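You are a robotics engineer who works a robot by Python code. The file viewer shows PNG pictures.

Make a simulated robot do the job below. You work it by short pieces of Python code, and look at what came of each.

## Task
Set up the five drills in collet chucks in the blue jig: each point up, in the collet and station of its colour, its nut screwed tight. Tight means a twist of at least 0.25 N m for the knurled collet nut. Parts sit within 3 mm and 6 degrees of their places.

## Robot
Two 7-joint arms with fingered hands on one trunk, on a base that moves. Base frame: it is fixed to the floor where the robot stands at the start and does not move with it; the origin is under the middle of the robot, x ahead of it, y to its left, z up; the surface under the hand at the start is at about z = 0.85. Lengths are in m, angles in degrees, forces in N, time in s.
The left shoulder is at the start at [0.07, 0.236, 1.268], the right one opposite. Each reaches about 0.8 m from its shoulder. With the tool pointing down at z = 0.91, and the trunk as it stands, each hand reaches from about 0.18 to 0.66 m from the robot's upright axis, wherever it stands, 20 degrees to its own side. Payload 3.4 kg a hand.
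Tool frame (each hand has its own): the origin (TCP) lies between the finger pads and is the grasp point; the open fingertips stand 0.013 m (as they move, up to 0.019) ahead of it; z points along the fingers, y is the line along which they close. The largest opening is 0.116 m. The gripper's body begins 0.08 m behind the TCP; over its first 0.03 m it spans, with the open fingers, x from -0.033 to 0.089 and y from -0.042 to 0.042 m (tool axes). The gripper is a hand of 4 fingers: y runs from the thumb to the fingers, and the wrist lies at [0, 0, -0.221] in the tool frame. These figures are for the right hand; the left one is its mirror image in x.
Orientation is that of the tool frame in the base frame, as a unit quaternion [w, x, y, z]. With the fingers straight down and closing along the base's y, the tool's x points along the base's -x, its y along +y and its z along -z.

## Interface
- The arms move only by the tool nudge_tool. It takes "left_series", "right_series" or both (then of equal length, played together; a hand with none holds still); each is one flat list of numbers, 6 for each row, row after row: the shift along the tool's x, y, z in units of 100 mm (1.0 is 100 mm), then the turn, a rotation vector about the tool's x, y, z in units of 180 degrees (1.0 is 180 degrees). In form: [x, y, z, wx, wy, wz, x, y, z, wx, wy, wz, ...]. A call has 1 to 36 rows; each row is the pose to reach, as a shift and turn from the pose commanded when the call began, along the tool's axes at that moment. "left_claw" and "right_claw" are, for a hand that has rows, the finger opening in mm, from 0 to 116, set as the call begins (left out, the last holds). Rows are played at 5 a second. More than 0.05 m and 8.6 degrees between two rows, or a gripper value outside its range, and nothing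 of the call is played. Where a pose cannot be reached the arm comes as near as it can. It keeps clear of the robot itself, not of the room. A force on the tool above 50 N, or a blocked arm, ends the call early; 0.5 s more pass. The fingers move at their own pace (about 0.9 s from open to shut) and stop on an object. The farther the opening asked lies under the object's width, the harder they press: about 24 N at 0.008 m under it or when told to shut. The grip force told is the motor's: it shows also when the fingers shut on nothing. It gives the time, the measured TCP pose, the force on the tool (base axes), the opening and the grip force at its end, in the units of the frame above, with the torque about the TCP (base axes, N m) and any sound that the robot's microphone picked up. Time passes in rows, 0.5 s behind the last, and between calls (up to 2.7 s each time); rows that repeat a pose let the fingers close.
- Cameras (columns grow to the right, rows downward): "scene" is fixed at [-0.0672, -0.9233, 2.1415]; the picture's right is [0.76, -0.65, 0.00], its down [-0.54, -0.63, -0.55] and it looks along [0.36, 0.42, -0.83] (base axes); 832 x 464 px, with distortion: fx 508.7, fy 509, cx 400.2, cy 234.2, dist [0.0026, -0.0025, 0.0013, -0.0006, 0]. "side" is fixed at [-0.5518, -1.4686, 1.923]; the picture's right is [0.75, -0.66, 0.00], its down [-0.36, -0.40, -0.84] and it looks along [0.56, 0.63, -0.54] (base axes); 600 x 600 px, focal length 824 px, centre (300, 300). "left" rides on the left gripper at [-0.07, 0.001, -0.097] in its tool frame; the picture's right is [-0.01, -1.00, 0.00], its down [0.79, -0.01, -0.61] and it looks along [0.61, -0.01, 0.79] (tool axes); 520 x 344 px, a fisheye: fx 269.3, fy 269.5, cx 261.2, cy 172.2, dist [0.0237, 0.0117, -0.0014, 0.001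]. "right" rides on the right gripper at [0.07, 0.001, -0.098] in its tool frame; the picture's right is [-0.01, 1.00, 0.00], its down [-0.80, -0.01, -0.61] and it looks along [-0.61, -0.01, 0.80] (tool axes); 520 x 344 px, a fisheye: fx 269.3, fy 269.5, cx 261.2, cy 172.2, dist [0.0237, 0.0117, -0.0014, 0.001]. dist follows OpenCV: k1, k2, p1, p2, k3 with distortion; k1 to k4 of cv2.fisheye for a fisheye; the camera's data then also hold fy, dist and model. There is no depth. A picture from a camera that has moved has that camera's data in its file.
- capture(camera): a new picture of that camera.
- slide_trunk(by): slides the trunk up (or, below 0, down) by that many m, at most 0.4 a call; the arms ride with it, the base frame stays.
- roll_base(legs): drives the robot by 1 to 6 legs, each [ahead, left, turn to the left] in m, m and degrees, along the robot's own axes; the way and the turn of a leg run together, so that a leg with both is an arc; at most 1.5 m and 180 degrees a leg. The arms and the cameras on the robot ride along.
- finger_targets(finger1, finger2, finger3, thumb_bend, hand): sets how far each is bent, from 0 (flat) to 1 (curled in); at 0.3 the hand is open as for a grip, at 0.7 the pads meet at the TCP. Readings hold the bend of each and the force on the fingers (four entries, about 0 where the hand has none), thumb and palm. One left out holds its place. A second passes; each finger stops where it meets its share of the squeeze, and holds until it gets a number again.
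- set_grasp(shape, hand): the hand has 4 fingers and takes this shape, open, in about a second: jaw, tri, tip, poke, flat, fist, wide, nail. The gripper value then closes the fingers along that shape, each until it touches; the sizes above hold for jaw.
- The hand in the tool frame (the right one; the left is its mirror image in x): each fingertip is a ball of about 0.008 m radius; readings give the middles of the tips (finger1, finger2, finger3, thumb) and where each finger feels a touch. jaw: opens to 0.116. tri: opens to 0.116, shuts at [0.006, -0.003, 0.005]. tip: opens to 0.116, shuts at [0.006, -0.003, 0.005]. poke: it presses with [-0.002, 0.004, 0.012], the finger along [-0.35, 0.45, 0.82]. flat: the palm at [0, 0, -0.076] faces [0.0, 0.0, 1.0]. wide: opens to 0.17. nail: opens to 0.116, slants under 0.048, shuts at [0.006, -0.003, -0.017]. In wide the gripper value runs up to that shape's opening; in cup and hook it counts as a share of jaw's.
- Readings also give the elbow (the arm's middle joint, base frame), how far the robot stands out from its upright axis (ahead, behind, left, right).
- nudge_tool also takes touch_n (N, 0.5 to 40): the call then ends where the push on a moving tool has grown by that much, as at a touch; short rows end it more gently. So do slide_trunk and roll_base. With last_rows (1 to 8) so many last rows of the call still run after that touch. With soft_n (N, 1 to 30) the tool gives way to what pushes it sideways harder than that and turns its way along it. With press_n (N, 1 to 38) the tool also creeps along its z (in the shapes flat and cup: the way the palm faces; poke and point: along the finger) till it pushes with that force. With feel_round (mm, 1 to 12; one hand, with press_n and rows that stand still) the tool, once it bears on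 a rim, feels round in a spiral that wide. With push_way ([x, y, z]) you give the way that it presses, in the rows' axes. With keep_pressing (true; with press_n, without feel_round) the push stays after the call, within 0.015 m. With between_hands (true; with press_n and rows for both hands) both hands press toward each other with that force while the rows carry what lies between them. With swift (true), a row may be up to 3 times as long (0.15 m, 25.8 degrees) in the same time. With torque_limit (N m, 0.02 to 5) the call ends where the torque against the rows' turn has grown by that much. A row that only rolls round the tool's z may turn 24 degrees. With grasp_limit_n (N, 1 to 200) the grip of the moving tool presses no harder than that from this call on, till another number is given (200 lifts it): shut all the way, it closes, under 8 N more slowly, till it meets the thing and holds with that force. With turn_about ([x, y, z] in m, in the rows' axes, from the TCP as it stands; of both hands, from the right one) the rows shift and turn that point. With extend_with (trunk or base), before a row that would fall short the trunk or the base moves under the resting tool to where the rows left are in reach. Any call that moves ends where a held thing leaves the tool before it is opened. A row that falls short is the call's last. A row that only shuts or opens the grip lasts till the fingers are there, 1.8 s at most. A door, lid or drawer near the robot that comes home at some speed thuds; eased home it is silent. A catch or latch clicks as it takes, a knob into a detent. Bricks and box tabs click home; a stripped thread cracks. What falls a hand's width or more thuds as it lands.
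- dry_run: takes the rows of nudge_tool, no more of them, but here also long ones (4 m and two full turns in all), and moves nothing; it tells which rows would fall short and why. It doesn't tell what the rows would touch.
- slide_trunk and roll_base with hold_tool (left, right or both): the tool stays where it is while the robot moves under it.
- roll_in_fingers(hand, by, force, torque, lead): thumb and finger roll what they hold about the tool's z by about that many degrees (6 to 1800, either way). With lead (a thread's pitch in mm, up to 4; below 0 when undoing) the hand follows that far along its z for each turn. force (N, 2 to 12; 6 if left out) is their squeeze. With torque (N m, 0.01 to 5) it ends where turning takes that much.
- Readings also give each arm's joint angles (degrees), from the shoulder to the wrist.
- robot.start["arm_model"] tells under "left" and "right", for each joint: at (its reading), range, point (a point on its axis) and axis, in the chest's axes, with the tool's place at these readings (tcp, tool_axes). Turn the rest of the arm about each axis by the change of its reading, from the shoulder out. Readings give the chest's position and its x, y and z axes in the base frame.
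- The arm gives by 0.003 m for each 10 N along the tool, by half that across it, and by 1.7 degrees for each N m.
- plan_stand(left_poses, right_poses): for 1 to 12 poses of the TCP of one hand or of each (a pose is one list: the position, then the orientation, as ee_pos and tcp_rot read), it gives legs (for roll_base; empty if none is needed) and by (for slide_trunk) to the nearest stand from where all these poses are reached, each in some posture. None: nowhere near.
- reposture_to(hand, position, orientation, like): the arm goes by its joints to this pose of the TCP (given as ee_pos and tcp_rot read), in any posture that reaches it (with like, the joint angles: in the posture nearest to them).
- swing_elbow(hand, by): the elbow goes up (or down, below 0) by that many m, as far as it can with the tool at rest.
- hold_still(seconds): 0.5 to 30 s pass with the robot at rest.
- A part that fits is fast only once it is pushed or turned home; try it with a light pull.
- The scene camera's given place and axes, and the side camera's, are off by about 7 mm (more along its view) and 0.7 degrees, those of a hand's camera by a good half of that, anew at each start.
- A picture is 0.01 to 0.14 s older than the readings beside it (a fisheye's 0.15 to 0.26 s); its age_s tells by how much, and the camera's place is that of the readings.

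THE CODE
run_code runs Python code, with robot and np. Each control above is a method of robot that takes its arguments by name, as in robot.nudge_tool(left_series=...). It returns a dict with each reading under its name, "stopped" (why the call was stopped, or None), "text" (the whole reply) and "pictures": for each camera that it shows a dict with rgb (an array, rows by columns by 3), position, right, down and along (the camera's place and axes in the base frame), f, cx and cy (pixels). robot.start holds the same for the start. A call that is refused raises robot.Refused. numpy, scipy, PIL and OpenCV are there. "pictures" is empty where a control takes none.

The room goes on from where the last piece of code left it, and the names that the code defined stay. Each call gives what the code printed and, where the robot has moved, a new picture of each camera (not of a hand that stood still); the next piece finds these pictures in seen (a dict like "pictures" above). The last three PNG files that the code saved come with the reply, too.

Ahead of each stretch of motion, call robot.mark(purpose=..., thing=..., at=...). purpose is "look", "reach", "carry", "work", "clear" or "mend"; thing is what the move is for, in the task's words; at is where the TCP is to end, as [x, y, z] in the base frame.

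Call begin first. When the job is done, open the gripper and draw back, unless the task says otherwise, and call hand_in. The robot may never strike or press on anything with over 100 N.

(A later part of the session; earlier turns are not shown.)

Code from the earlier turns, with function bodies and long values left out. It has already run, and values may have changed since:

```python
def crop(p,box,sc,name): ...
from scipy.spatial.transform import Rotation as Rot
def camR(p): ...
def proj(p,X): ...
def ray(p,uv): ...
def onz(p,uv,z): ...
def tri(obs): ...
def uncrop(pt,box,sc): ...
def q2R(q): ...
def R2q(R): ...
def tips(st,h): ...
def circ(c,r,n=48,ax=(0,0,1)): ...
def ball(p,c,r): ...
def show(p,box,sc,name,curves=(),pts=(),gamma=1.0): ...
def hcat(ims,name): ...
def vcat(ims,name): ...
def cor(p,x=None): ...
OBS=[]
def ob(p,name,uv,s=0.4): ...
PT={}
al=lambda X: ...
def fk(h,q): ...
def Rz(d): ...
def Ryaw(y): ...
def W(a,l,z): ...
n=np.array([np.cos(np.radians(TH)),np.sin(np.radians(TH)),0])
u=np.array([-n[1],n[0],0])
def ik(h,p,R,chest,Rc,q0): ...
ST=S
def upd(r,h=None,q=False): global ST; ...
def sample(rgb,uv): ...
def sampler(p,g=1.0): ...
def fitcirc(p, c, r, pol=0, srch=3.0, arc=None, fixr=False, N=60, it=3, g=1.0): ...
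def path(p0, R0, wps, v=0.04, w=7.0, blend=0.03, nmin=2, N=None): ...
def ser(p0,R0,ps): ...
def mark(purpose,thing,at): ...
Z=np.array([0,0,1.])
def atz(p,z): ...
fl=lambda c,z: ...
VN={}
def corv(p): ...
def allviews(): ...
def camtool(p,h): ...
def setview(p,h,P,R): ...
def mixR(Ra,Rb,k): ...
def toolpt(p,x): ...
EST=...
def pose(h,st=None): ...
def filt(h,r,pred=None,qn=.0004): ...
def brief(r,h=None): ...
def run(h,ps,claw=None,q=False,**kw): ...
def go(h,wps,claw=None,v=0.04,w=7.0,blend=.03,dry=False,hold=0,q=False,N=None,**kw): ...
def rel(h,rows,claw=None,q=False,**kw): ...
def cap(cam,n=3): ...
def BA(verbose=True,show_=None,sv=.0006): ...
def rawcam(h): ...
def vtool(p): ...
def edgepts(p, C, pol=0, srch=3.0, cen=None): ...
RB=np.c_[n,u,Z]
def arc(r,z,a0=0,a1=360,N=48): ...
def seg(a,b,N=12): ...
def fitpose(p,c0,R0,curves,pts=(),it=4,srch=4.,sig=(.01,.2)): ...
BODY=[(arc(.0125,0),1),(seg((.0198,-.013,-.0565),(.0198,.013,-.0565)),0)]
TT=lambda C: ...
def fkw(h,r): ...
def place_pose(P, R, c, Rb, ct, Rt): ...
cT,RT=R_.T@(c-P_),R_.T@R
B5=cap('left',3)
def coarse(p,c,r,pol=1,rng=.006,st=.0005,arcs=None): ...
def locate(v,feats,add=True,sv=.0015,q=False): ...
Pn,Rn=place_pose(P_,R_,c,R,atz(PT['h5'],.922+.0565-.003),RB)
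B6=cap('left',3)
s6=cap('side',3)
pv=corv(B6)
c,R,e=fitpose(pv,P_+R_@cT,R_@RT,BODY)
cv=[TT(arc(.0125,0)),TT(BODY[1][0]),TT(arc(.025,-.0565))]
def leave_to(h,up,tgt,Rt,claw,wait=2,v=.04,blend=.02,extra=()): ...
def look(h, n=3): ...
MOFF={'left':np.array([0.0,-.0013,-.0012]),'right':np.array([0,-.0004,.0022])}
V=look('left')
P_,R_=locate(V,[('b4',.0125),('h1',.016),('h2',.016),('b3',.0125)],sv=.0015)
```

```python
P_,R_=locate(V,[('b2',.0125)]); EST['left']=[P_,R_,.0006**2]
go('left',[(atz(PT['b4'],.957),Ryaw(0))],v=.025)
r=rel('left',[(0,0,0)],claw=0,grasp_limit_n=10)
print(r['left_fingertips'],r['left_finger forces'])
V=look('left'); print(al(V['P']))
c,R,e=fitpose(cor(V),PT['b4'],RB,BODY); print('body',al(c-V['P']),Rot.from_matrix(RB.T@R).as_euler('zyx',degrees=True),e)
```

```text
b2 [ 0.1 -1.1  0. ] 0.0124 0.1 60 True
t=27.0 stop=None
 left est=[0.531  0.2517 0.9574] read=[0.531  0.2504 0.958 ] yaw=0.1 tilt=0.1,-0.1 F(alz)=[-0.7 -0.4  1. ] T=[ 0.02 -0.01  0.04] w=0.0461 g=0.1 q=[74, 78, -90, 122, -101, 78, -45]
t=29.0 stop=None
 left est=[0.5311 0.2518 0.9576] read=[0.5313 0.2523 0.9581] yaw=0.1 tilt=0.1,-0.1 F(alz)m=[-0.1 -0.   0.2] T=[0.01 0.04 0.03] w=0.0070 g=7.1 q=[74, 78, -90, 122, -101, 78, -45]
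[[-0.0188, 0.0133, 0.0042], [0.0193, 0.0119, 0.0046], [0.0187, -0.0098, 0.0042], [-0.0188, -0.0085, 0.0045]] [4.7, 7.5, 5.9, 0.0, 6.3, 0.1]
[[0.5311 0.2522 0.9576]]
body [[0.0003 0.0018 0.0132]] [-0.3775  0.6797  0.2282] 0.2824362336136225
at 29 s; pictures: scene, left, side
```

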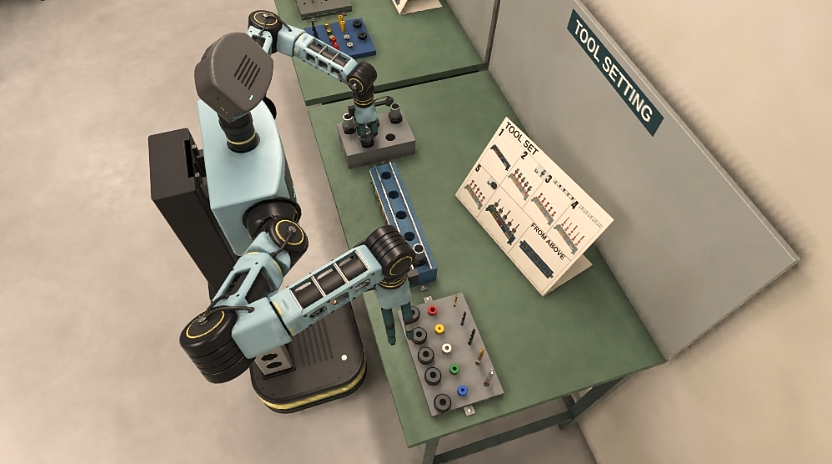

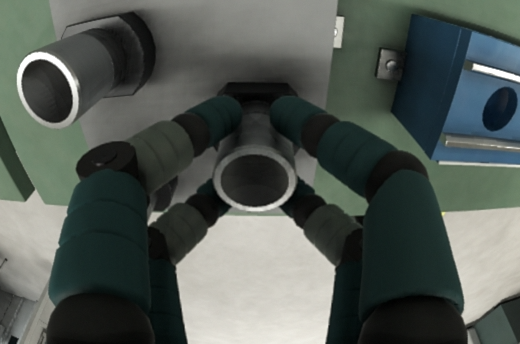

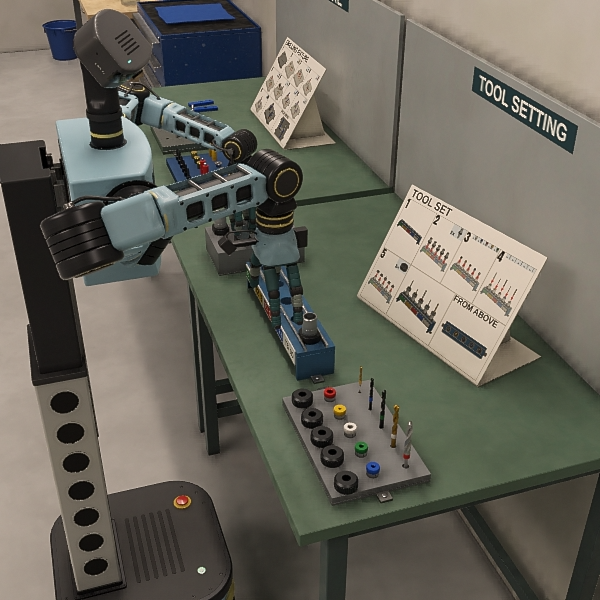

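```python
def carry_body(hk,c):
    global cT,RT
    p0,R0=pose('left'); off=c-p0; cT=R0.T@off; RT=R0.T@RB
    mark('carry','chuck body to its station',atz(PT[hk]-off,PT[hk][2]+.0567-off[2]))
    go('left',[(p0+Z*.092,R0),(atz(PT[hk]-off,p0[2]+.08),R0)],blend=.028,grasp_limit_n=14)
    print(ST['left_fingertips'],ST['left_finger forces'])
def see_body(hk,feats,name='a.png'):
    global V,P_,R_,c,R,cT,RT
    V=look('left'); P_,R_=locate(V,feats,sv=.0015); EST['left']=[P_,R_,.0006**2]
    pv=corv(V); c,R,e=fitpose(pv,P_+R_@cT,R_@RT,BODY,srch=5); cT,RT=R_.T@(c-P_),R_.T@R
    print('tool',al(P_),'body',al(c-PT[hk]),Rot.from_matrix(RB.T@R).as_euler('zyx',degrees=True),e)
    TT=lambda C:c+np.array(C)@R.T
    cv=[TT(arc(.0125,0)),TT(BODY[1][0]),TT(arc(.0088,-.107)),circ(PT[hk],.016)]+[circ(PT[k],r) for k,r in feats]
    show(pv,(40,20,480,230),3.2,name,cv,gamma=.6)
carry_body('h4',c)
PT['n5']=atz(PT['h5'],PT['h5'][2]+.0567)
see_body('h4',[('h3',.016),('h2',.016),('n5',.0125)])
```

```text
t=33.5 stop=None
 left est=[ 0.5513 -0.1397  1.0386] read=[ 0.5519 -0.1407  1.0396] yaw=0.2 tilt=0.1,-0.1 F(alz)=[ 0.6  0.6 -5.6] T=[-0.01  0.02 -0.01] w=0.0051 g=13.6 q=[87, 3, -88, 87, -94, 92, -5]
[[-0.0186, 0.0111, 0.0034], [0.0193, 0.0053, 0.0021], [0.0192, -0.0057, 0.0027], [-0.0216, -0.0052, 0.0024]] [14.6, 13.0, 15.4, 0.0, 16.1, 0.0]
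  h3 [0.2 1.  0. ] 0.016 0.13 55 True
  h2 [0.1 0.8 0. ] 0.016 0.09 60 True
  n5 [0.3 1.1 0. ] 0.0125 0.1 60 True
tool [[ 0.551  -0.1405  1.0386]] body [[ 0.0015 -0.0045  0.1315]] [-1.1436  0.8778  1.4022] 0.3696122864678764
at 34 s; pictures: scene, left, side, a.png
```

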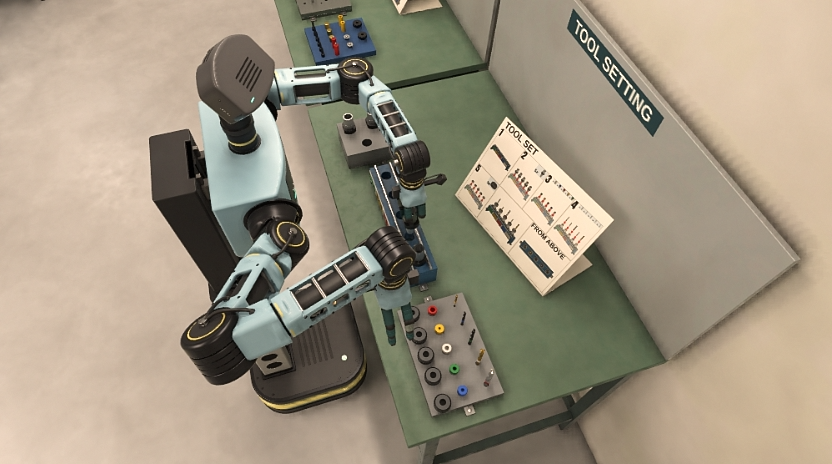

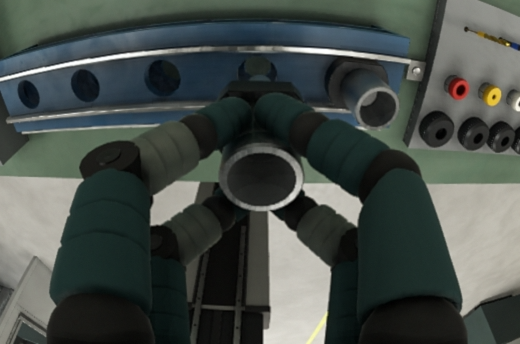

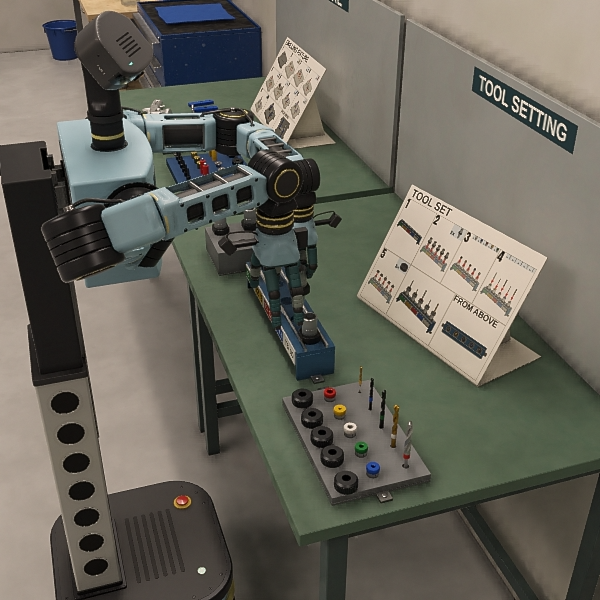

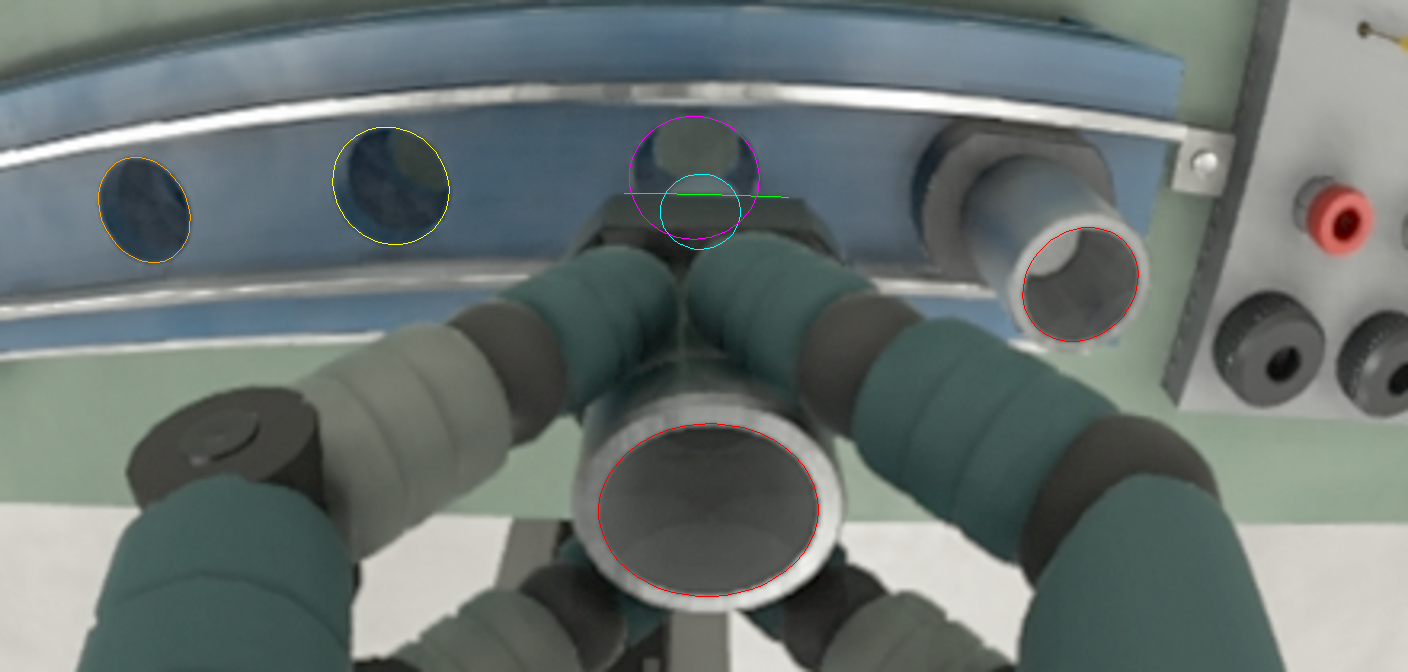

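```python
def seat_body(hk,feats):
    global c,R
    Pn,Rn=place_pose(P_,R_,c,R,atz(PT[hk],PT[hk][2]+.0567-.004),RB)
    go('left',[(atz(Pn,P_[2]-.02),Rn),(Pn,Rn)],v=.005,blend=.008,touch_n=9)
    see_body(hk,feats)
seat_body('h4',[('h2',.016),('n5',.0125),('cr',.0064)])
```

```text
t=37.7 stop=None
 left est=[ 0.5499 -0.1363  0.9612] read=[ 0.5501 -0.1364  0.9637] yaw=1.3 tilt=-1.0,-1.4 F(alz)=[ 1.9 -1.5  0.9] T=[ 0.04 -0.02  0.01] w=0.0052 g=14.1 q=[80, 4, -94, 88, -101, 83, -4]
  h2 [ 1.1 -1.4  0. ] 0.016 0.1 60 True
  n5 [1.6 0.6 0. ] 0.0124 0.09 45 True
  cr [1.  1.3 0. ] 0.006 0.19 60 True
tool [[ 0.5491 -0.1359  0.9636]] body [[-0.0003  0.      0.0574]] [-0.4087 -0.5963  0.4066] 0.5095037008103214
at 38 s; pictures: scene, left, side, a.png
```

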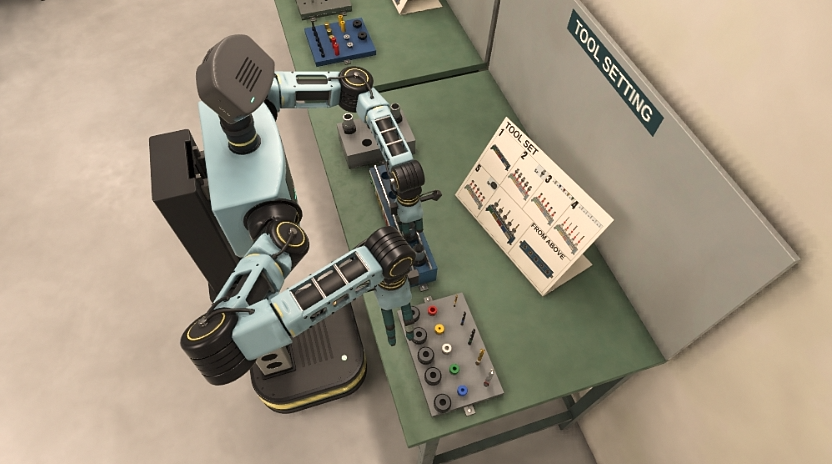

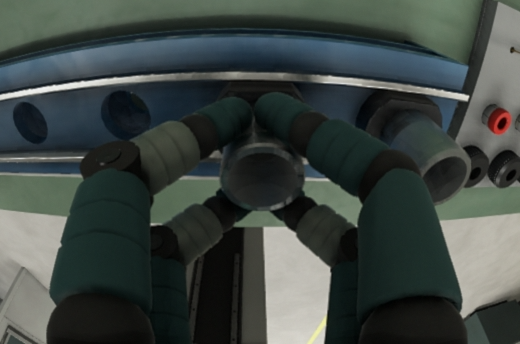

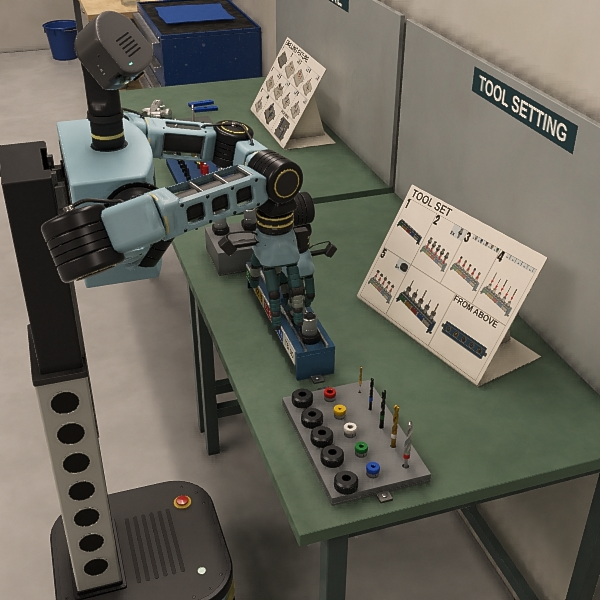

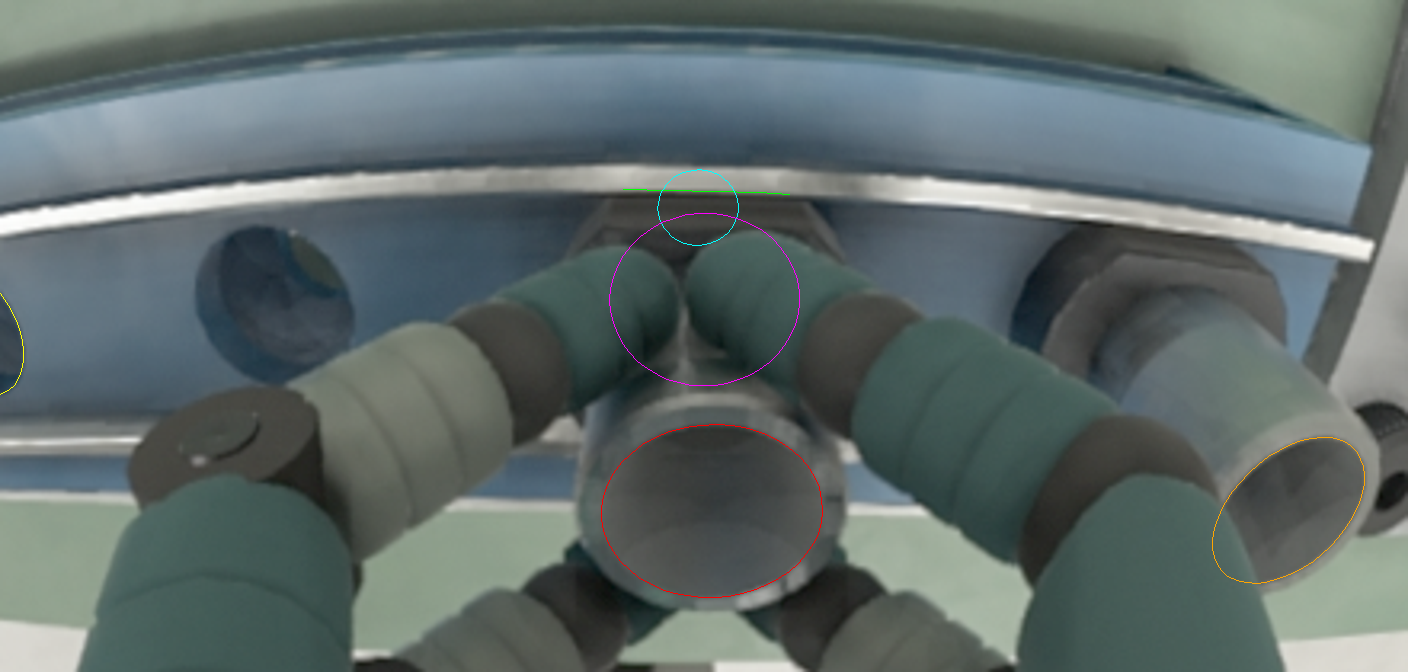

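```python
import warnings; warnings.filterwarnings('ignore')
def fetch_body(bk,feats):
    global V,P_,R_,c,R
    mark('reach','next chuck body',atz(PT[bk],.957))
    leave_to('left',1.02,atz(PT[bk],1.005),Ryaw(0),45)
    V=look('left'); P_,R_=locate(V,feats,sv=.0015); EST['left']=[P_,R_,.0006**2]; print(al(P_-PT[bk]))
    assert np.linalg.norm((P_-PT[bk])[:2])<.007
    go('left',[(atz(PT[bk],.957),Ryaw(0))],v=.025)
    r=rel('left',[(0,0,0)],claw=0,grasp_limit_n=12)
    print(r['left_fingertips'],r['left_finger forces'])
    V=look('left'); c,R,e=fitpose(cor(V),PT[bk],RB,BODY); print('body',al(c-V['P']),Rot.from_matrix(RB.T@R).as_euler('zyx',degrees=True),e)
    assert min(np.array(r['left_finger forces'])[[0,1,2,4]])>3
def carry_body(hk,c):
    global cT,RT
    p0,R0=pose('left'); off=c-p0; cT=R0.T@off; RT=R0.T@RB
    mark('carry','chuck body to its station',atz(PT[hk]-off,PT[hk][2]+.0567-off[2]))
    go('left',[(p0+Z*.092,R0),(atz(PT[hk]-off,p0[2]+.08),R0)],blend=.028)
    print(ST['left_fingertips'],ST['left_finger forces'])
PT['n4']=atz(PT['h4'],PT['h4'][2]+.0567)
fetch_body('b1',[('b1',.0125),('h1',.016)])
carry_body('h3',c)
see_body('h3',[('h1',.016),('h2',.016),('n5',.0125),('n4',.0125)])
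```

```text
t=44.4 stop=None
 left est=[0.4929 0.3296 1.0041] read=[0.4934 0.3302 1.003 ] yaw=-0.0 tilt=0.0,-0.1 F(alz)=[ 0.7 -0.2 -0.6] T=[-0.04  0.    0.  ] w=0.0455 g=0.2 q=[78, 97, -87, 126, -94, 82, -61]
  b1 [-1.8 -1.4  0. ] 0.0127 0.1 57 True
  h1 [-6.  1.  0.] 0.016 nan 0 False
[[0.0011 0.0023 0.0322]]
t=45.4 stop=None
 left est=[0.4916 0.3279 0.9562] read=[0.4915 0.3274 0.9547] yaw=-0.0 tilt=0.0,-0.1 F(alz)=[-0.2 -0.8  0.2] T=[0.04 0.02 0.  ] w=0.0455 g=0.1 q=[73, 94, -91, 124, -99, 74, -59]
t=47.5 stop=None
 left est=[0.4914 0.3279 0.9562] read=[0.4908 0.3281 0.9562] yaw=0.0 tilt=0.0,-0.1 F(alz)m=[ 0.2 -0.   0.2] T=[-0.03  0.03  0.02] w=0.0086 g=8.1 q=[73, 94, -91, 124, -99, 74, -59]
[[-0.0192, 0.0103, 0.0045], [0.018, 0.0114, 0.0036], [0.0193, -0.0111, 0.0042], [-0.0188, -0.0075, 0.0036]] [7.2, 8.4, 8.9, 0.0, 7.6, 0.1]
body [[-0.      0.0004  0.0165]] [-0.5445  0.5253  0.2328] 0.34606223222421306
 (estimate reset, off by [-3.6 -1.8 -0.6] )
t=51.9 stop=None
 left est=[ 0.5485 -0.0623  1.0348] read=[ 0.5485 -0.0623  1.0348] yaw=-0.0 tilt=0.0,0.2 F(alz)=[-0.2  0.5 -5.8] T=[-0.04 -0.03  0.01] w=0.0085 g=12.0 q=[85, 19, -88, 103, -94, 92, -6]
[[-0.0194, 0.009, 0.0033], [0.0186, 0.0093, 0.0038], [0.0193, -0.0111, 0.0042], [-0.019, -0.0058, 0.0016]] [12.5, 13.4, 13.4, 0.0, 12.2, 0.0]
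  h1 [-0.4  1.9  0. ] 0.0161 0.01 60 True
  h2 [-0.5  1.5  0. ] 0.0161 0.1 60 True
  n5 [-0.7  0.6  0. ] 0.0126 0.02 60 True
  n4 [-0.6  0.4  0. ] 0.0127 0.09 60 True
tool [[ 0.5486 -0.0628  1.034 ]] body [[-0.0028 -0.0053  0.1299]] [ 1.477  -0.6257  1.1415] 0.33679305269849374
at 52 s; pictures: scene, left, side, a.png
```

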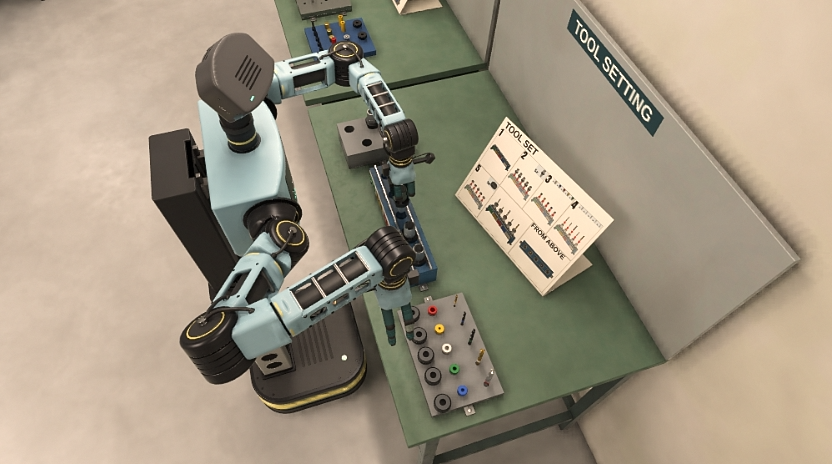

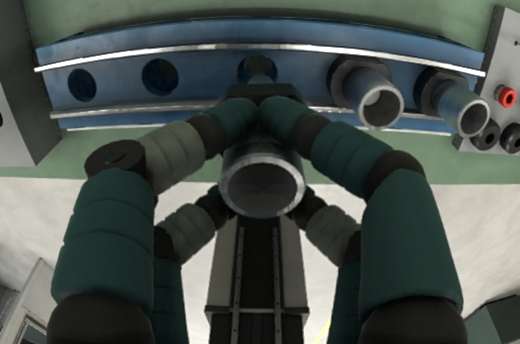

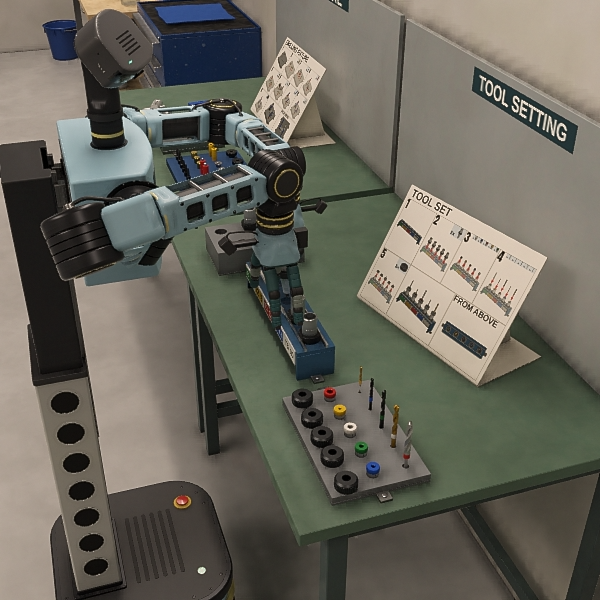

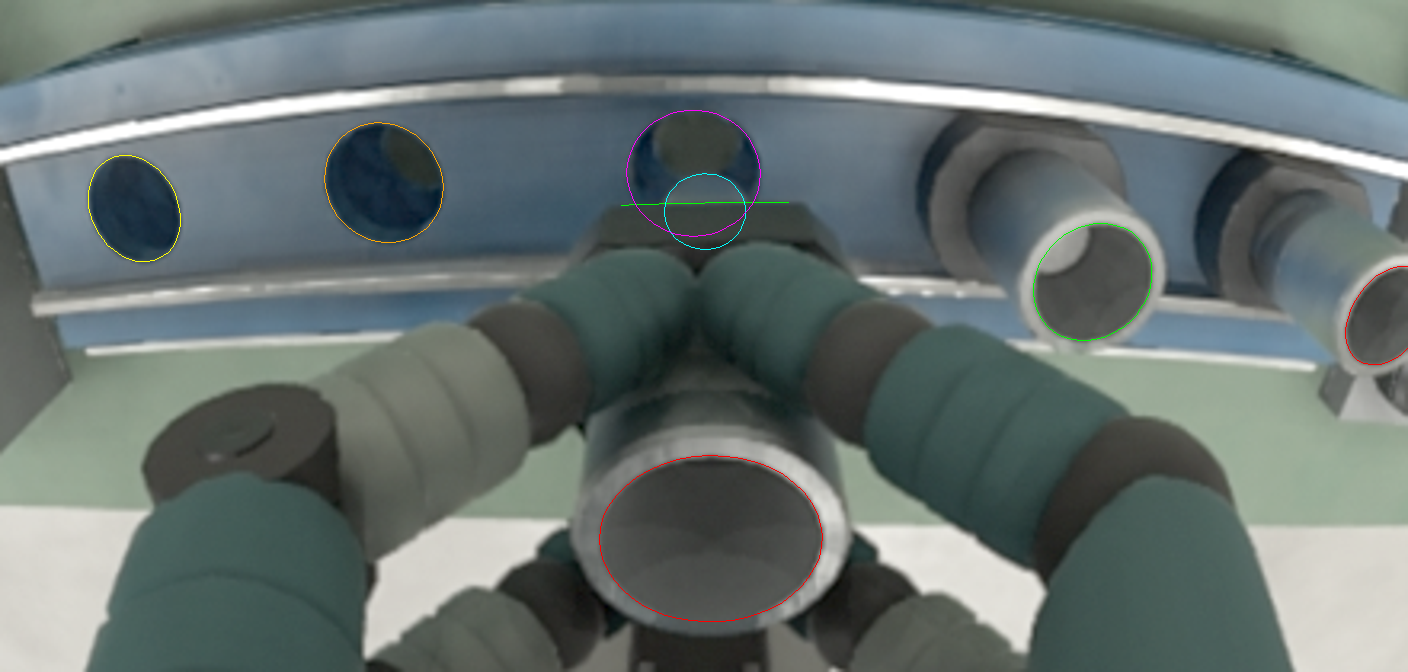

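```python
seat_body('h3',[('h1',.016),('n4',.0125),('n5',.0125)])
```

```text
t=56.6 stop=stopped in row 19 (left hand): the force on the tool changed by as much as was asked; the commanded pose now lies on the row's line, as far along as the tool got
 left est=[ 0.552  -0.0571  0.9607] read=[ 0.552  -0.0571  0.9607] yaw=-1.6 tilt=0.5,-0.8 F(alz)=[-1.2 -3.5 -2.9] T=[-0.04  0.07 -0.05] w=0.0086 g=11.6 q=[79, 20, -93, 100, -101, 84, -10]
 extra: {'stopped in row 19 (left hand)': "the force on the tool changed by as much as was asked; the commanded pose now lies on the row's line, as far along as the tool got"}
  h1 [-0.1 -0.2  0. ] 0.016 0.09 60 True
  n4 [-0.6 -0.9  0. ] 0.0126 0.09 46 True
  n5 [ 5.5 -5.   0. ] 0.0125 nan 0 False
tool [[ 0.5511 -0.0573  0.961 ]] body [[ 0.0027 -0.0001  0.0612]] [-0.5423  2.2574  1.2647] 0.7733893704233366
at 57 s; pictures: scene, left, side, a.png
```

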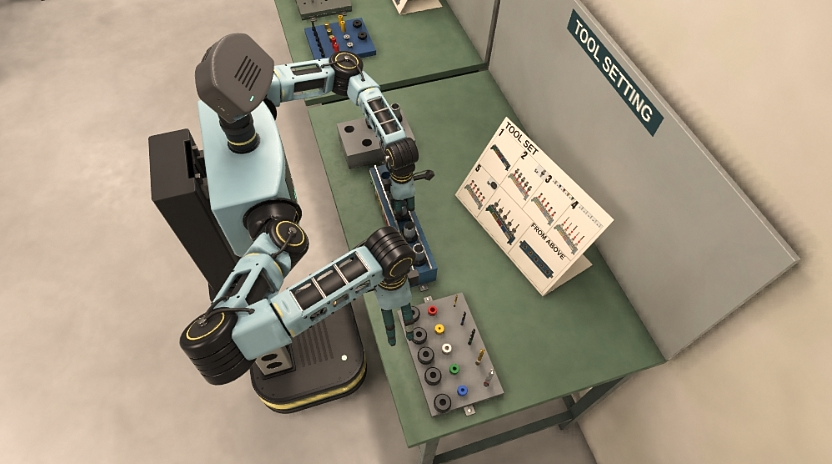

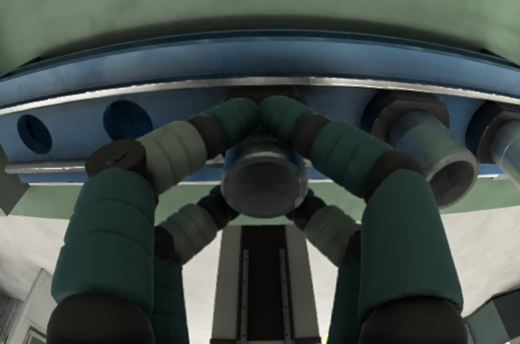

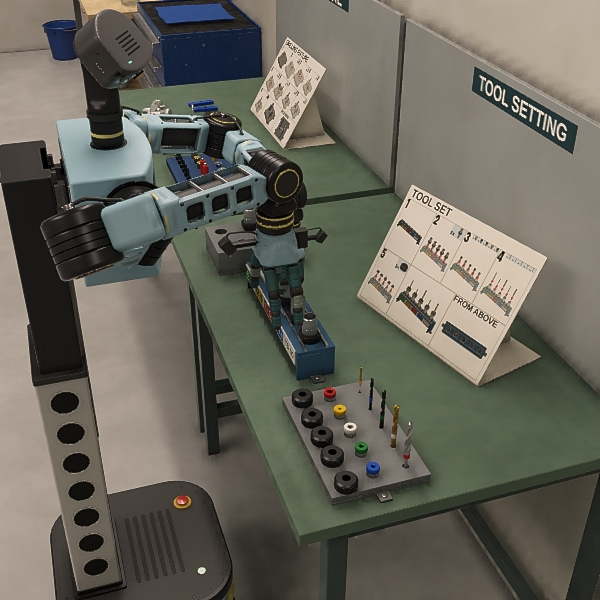

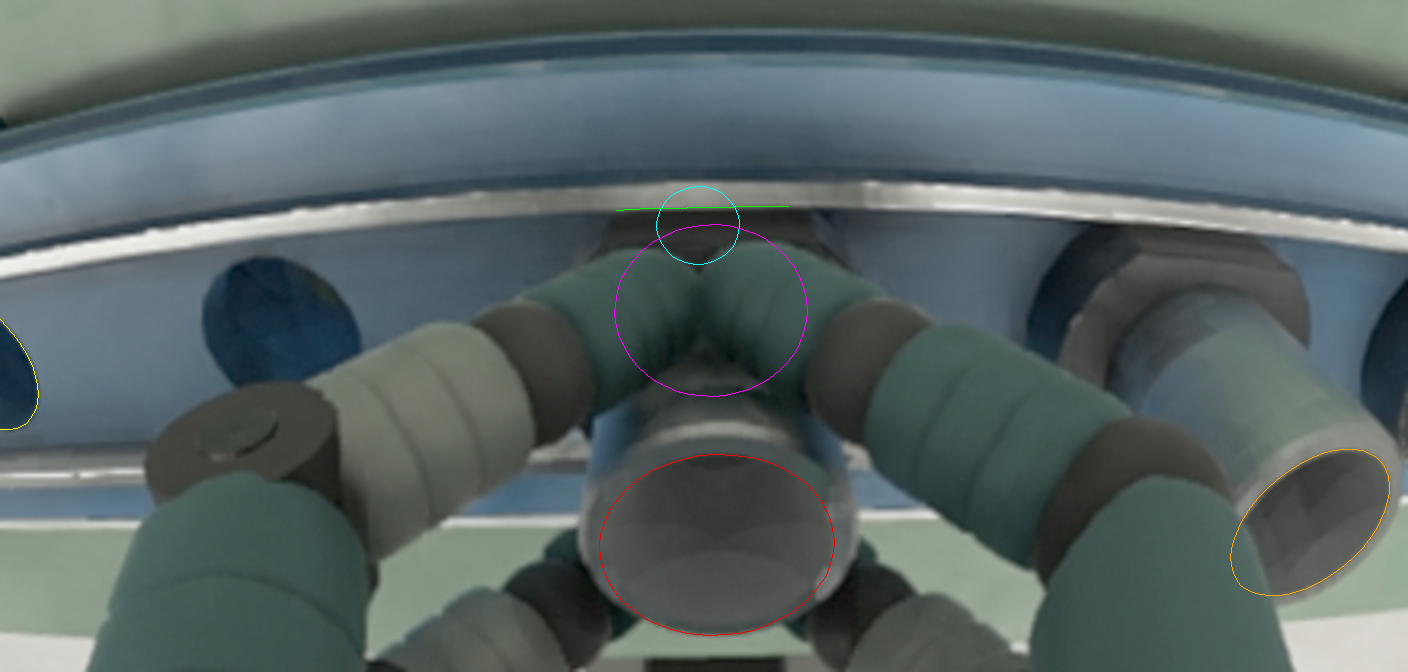

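```python
PT['n3']=atz(PT['h3'],PT['h3'][2]+.0567)
fetch_body('b2',[('b2',.0125),('h1',.016)])
carry_body('h2',c)
see_body('h2',[('h1',.016),('n3',.0125),('n4',.0125),('n5',.0125)])
print(al(PT['n3']),al(PT['n4']),al(PT['n5']))
```

```text
(estimate reset, off by [ 4.7  0.2 -3.3] )
t=62.4 stop=None
 left est=[0.5749 0.3298 1.0017] read=[0.5749 0.3298 1.0017] yaw=-0.0 tilt=-0.0,-0.2 F(alz)=[0.6 0.3 0.1] T=[-0.01 -0.    0.  ] w=0.0459 g=0.1 q=[78, 80, -85, 107, -94, 84, -63]
  b2 [1.2 0.4 0. ] 0.0125 0.09 60 True
  h1 [1.3 1.5 0. ] 0.0156 0.09 60 True
[[0.0028 0.0012 0.0315]]
t=63.5 stop=None
 left est=[0.5703 0.3277 0.9568] read=[0.5696 0.3274 0.9564] yaw=-0.0 tilt=0.0,0.1 F(alz)=[-0.4 -0.3  0.8] T=[ 0.   -0.01  0.  ] w=0.0459 g=0.0 q=[73, 79, -88, 107, -97, 77, -62]
t=65.5 stop=None
 left est=[0.5702 0.3276 0.9567] read=[0.5698 0.3272 0.9565] yaw=-0.0 tilt=0.0,0.1 F(alz)m=[ 0.1 -0.3  0.1] T=[ 0.02 -0.02  0.02] w=0.0116 g=8.5 q=[73, 79, -88, 107, -97, 77, -62]
[[-0.0192, 0.0127, 0.005], [0.019, 0.0151, 0.0034], [0.0191, -0.0088, 0.0036], [-0.0191, -0.0129, 0.0035]] [5.5, 0.1, 3.8, 0.0, 4.4, 0.0]
body [[0.0018 0.0006 0.015 ]] [0.2605 0.5708 0.2247] 0.2952438690125343
Traceback (most recent call last):
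  File "code30", line 3, in <module>
    fetch_body('b2',[('b2',.0125),('h1',.016)])
    ~~~~~~~~~~^^^^^^^^^^^^^^^^^^^^^^^^^^^^^^^^^
  File "code28", line 13, in fetch_body
    assert min(np.array(r['left_finger forces'])[[0,1,2,4]])>3
           ^^^^^^^^^^^^^^^^^^^^^^^^^^^^^^^^^^^^^^^^^^^^^^^^^^^
AssertionError
at 66 s; pictures: scene, left, side
```

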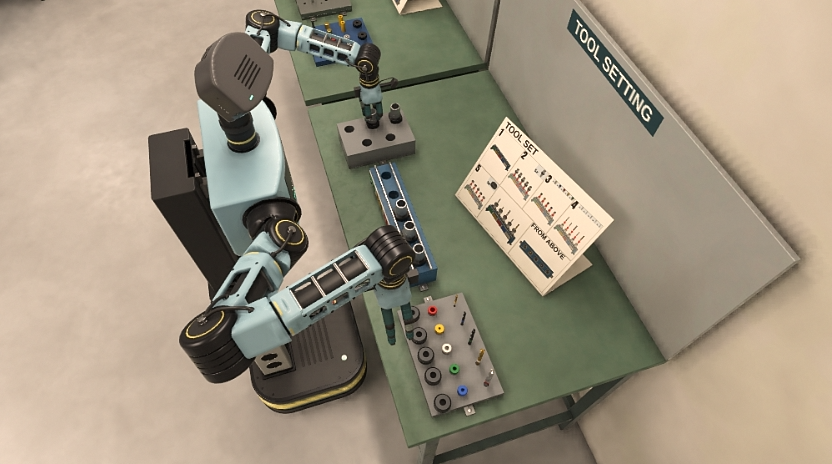

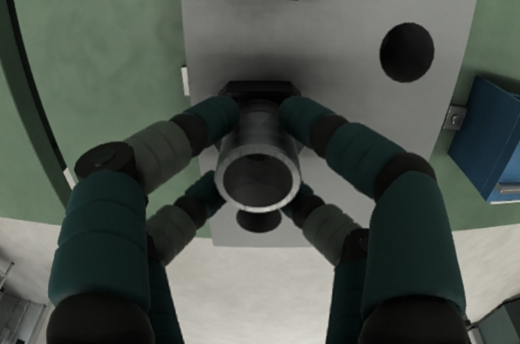

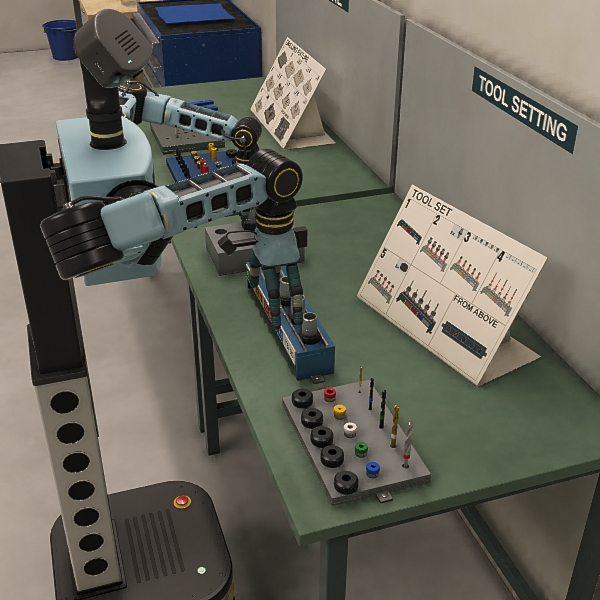

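```python
def carry_body(hk,c,wait=2):
    global cT,RT
    p0,R0=pose('left'); off=c-p0; cT=R0.T@off; RT=R0.T@RB
    mark('carry','chuck body to its station',atz(PT[hk]-off,PT[hk][2]+.0567-off[2]))
    run('left',[(p0,R0)]*wait+path(p0,R0,[(p0+Z*.092,R0),(atz(PT[hk]-off,p0[2]+.08),R0)],blend=.028))
    print(ST['left_fingertips'],ST['left_finger forces'])
carry_body('h2',c)
see_body('h2',[('h1',.016),('n3',.0125),('n4',.0125),('n5',.0125)])
print(al(PT['n3']),al(PT['n4']),al(PT['n5']))
```

```text
t=70.0 stop=None
 left est=[0.5491 0.0187 1.0374] read=[0.5489 0.0186 1.0378] yaw=-0.0 tilt=-0.0,0.2 F(alz)=[-0.2 -0.3 -4.9] T=[ 0.   -0.03  0.  ] w=0.0087 g=11.7 q=[86, 35, -87, 114, -93, 92, -11]
[[-0.0194, 0.0118, 0.0054], [0.0191, 0.0072, 0.0009], [0.0189, -0.004, 0.0032], [-0.0182, -0.01, 0.0041]] [15.1, 6.4, 14.2, 0.0, 11.5, 0.1]
  h1 [-0.4  2.1  0. ] 0.0161 0.1 60 True
  n3 [-0.3  2.2  0. ] 0.0126 0.1 60 True
  n4 [-0.5  2.7  0. ] 0.0124 0.09 59 True
  n5 [ 6. -2.  0.] 0.0125 nan 0 False
tool [[0.5484 0.0175 1.0384]] body [[-0.001  -0.0008  0.1323]] [-2.9351  1.3083 -1.0524] 0.677809121394861
[[ 0.5511 -0.0585  0.9777]] [[ 0.5513 -0.1365  0.9783]] [[ 0.5507 -0.2152  0.9771]]
at 70 s; pictures: scene, left, side, a.png
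```

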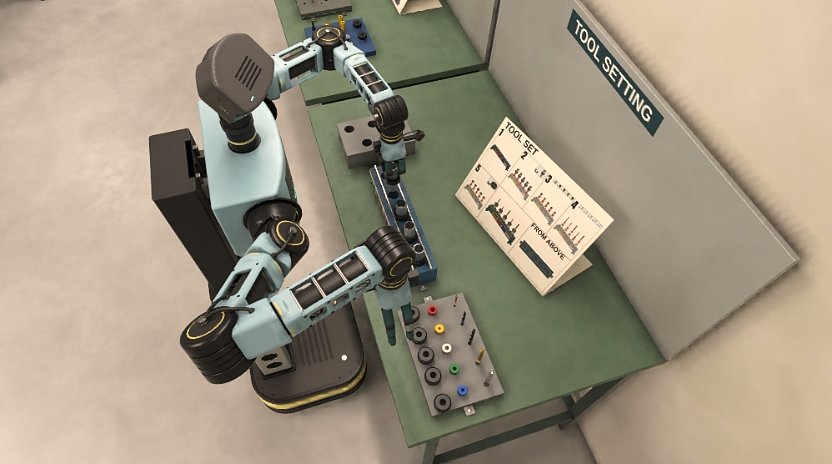

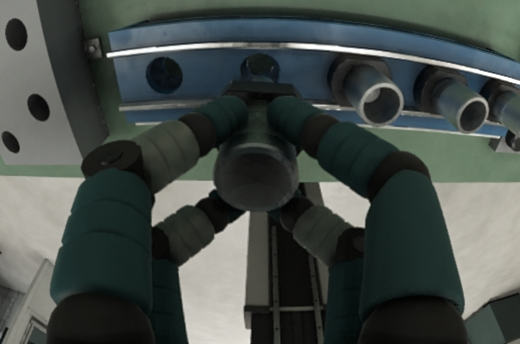

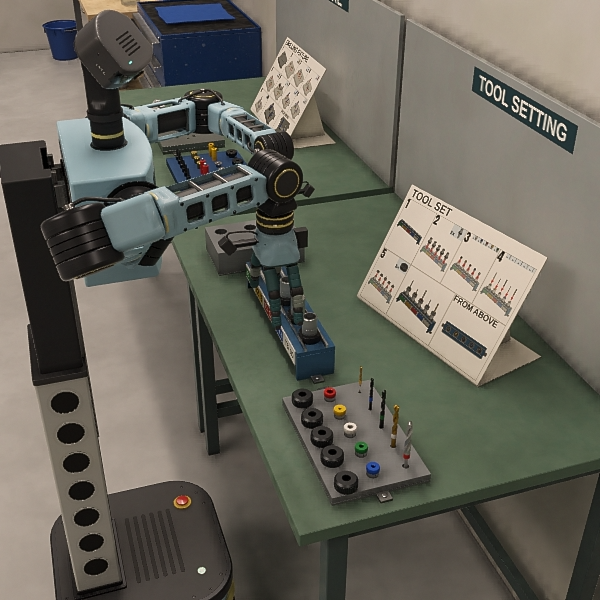

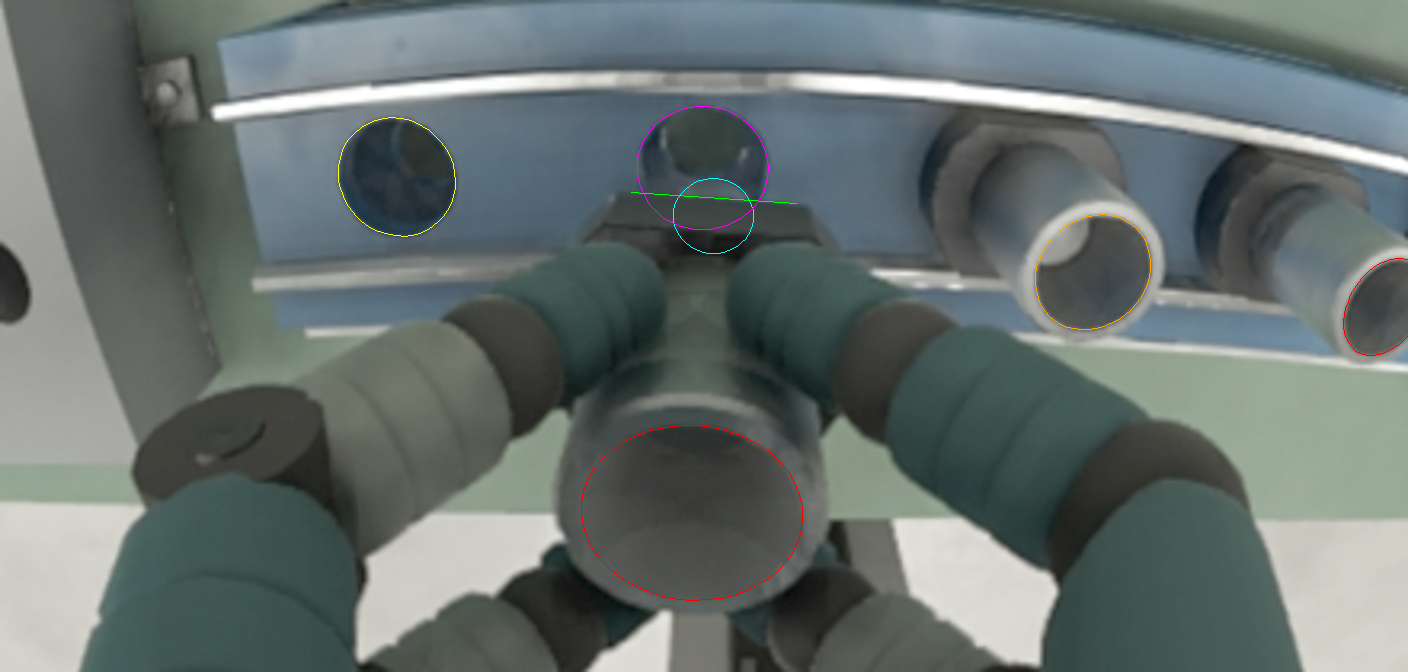

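```python
cT0=cT.copy()
seat_body('h2',[('h1',.016),('n3',.0125)])
print('top by the carried offset',al(P_+R_@cT0-PT['h2']))
```

```text
t=74.5 stop=stopped in row 19 (left hand): the force on the tool changed by as much as was asked; the commanded pose now lies on the row's line, as far along as the tool got
 left est=[0.5499 0.0184 0.962 ] read=[0.5499 0.0184 0.962 ] yaw=2.8 tilt=-1.4,1.5 F(alz)=[ 1.2 -1.2 -2.7] T=[-0.01 -0.    0.  ] w=0.0086 g=11.3 q=[79, 34, -94, 112, -104, 85, -8]
 extra: {'stopped in row 19 (left hand)': "the force on the tool changed by as much as was asked; the commanded pose now lies on the row's line, as far along as the tool got"}
  h1 [-0.4 -0.2  0. ] 0.016 0.1 60 True
  n3 [-0.   0.5  0. ] 0.0124 0.08 35 False
tool [[0.5493 0.0189 0.9621]] body [[0.0001 0.0001 0.0568]] [ 0.5261  0.1644 -1.4696] 0.8947501390708104
top by the carried offset [[-0.0005  0.0003  0.056 ]]
at 75 s; pictures: scene, left, side, a.png
```

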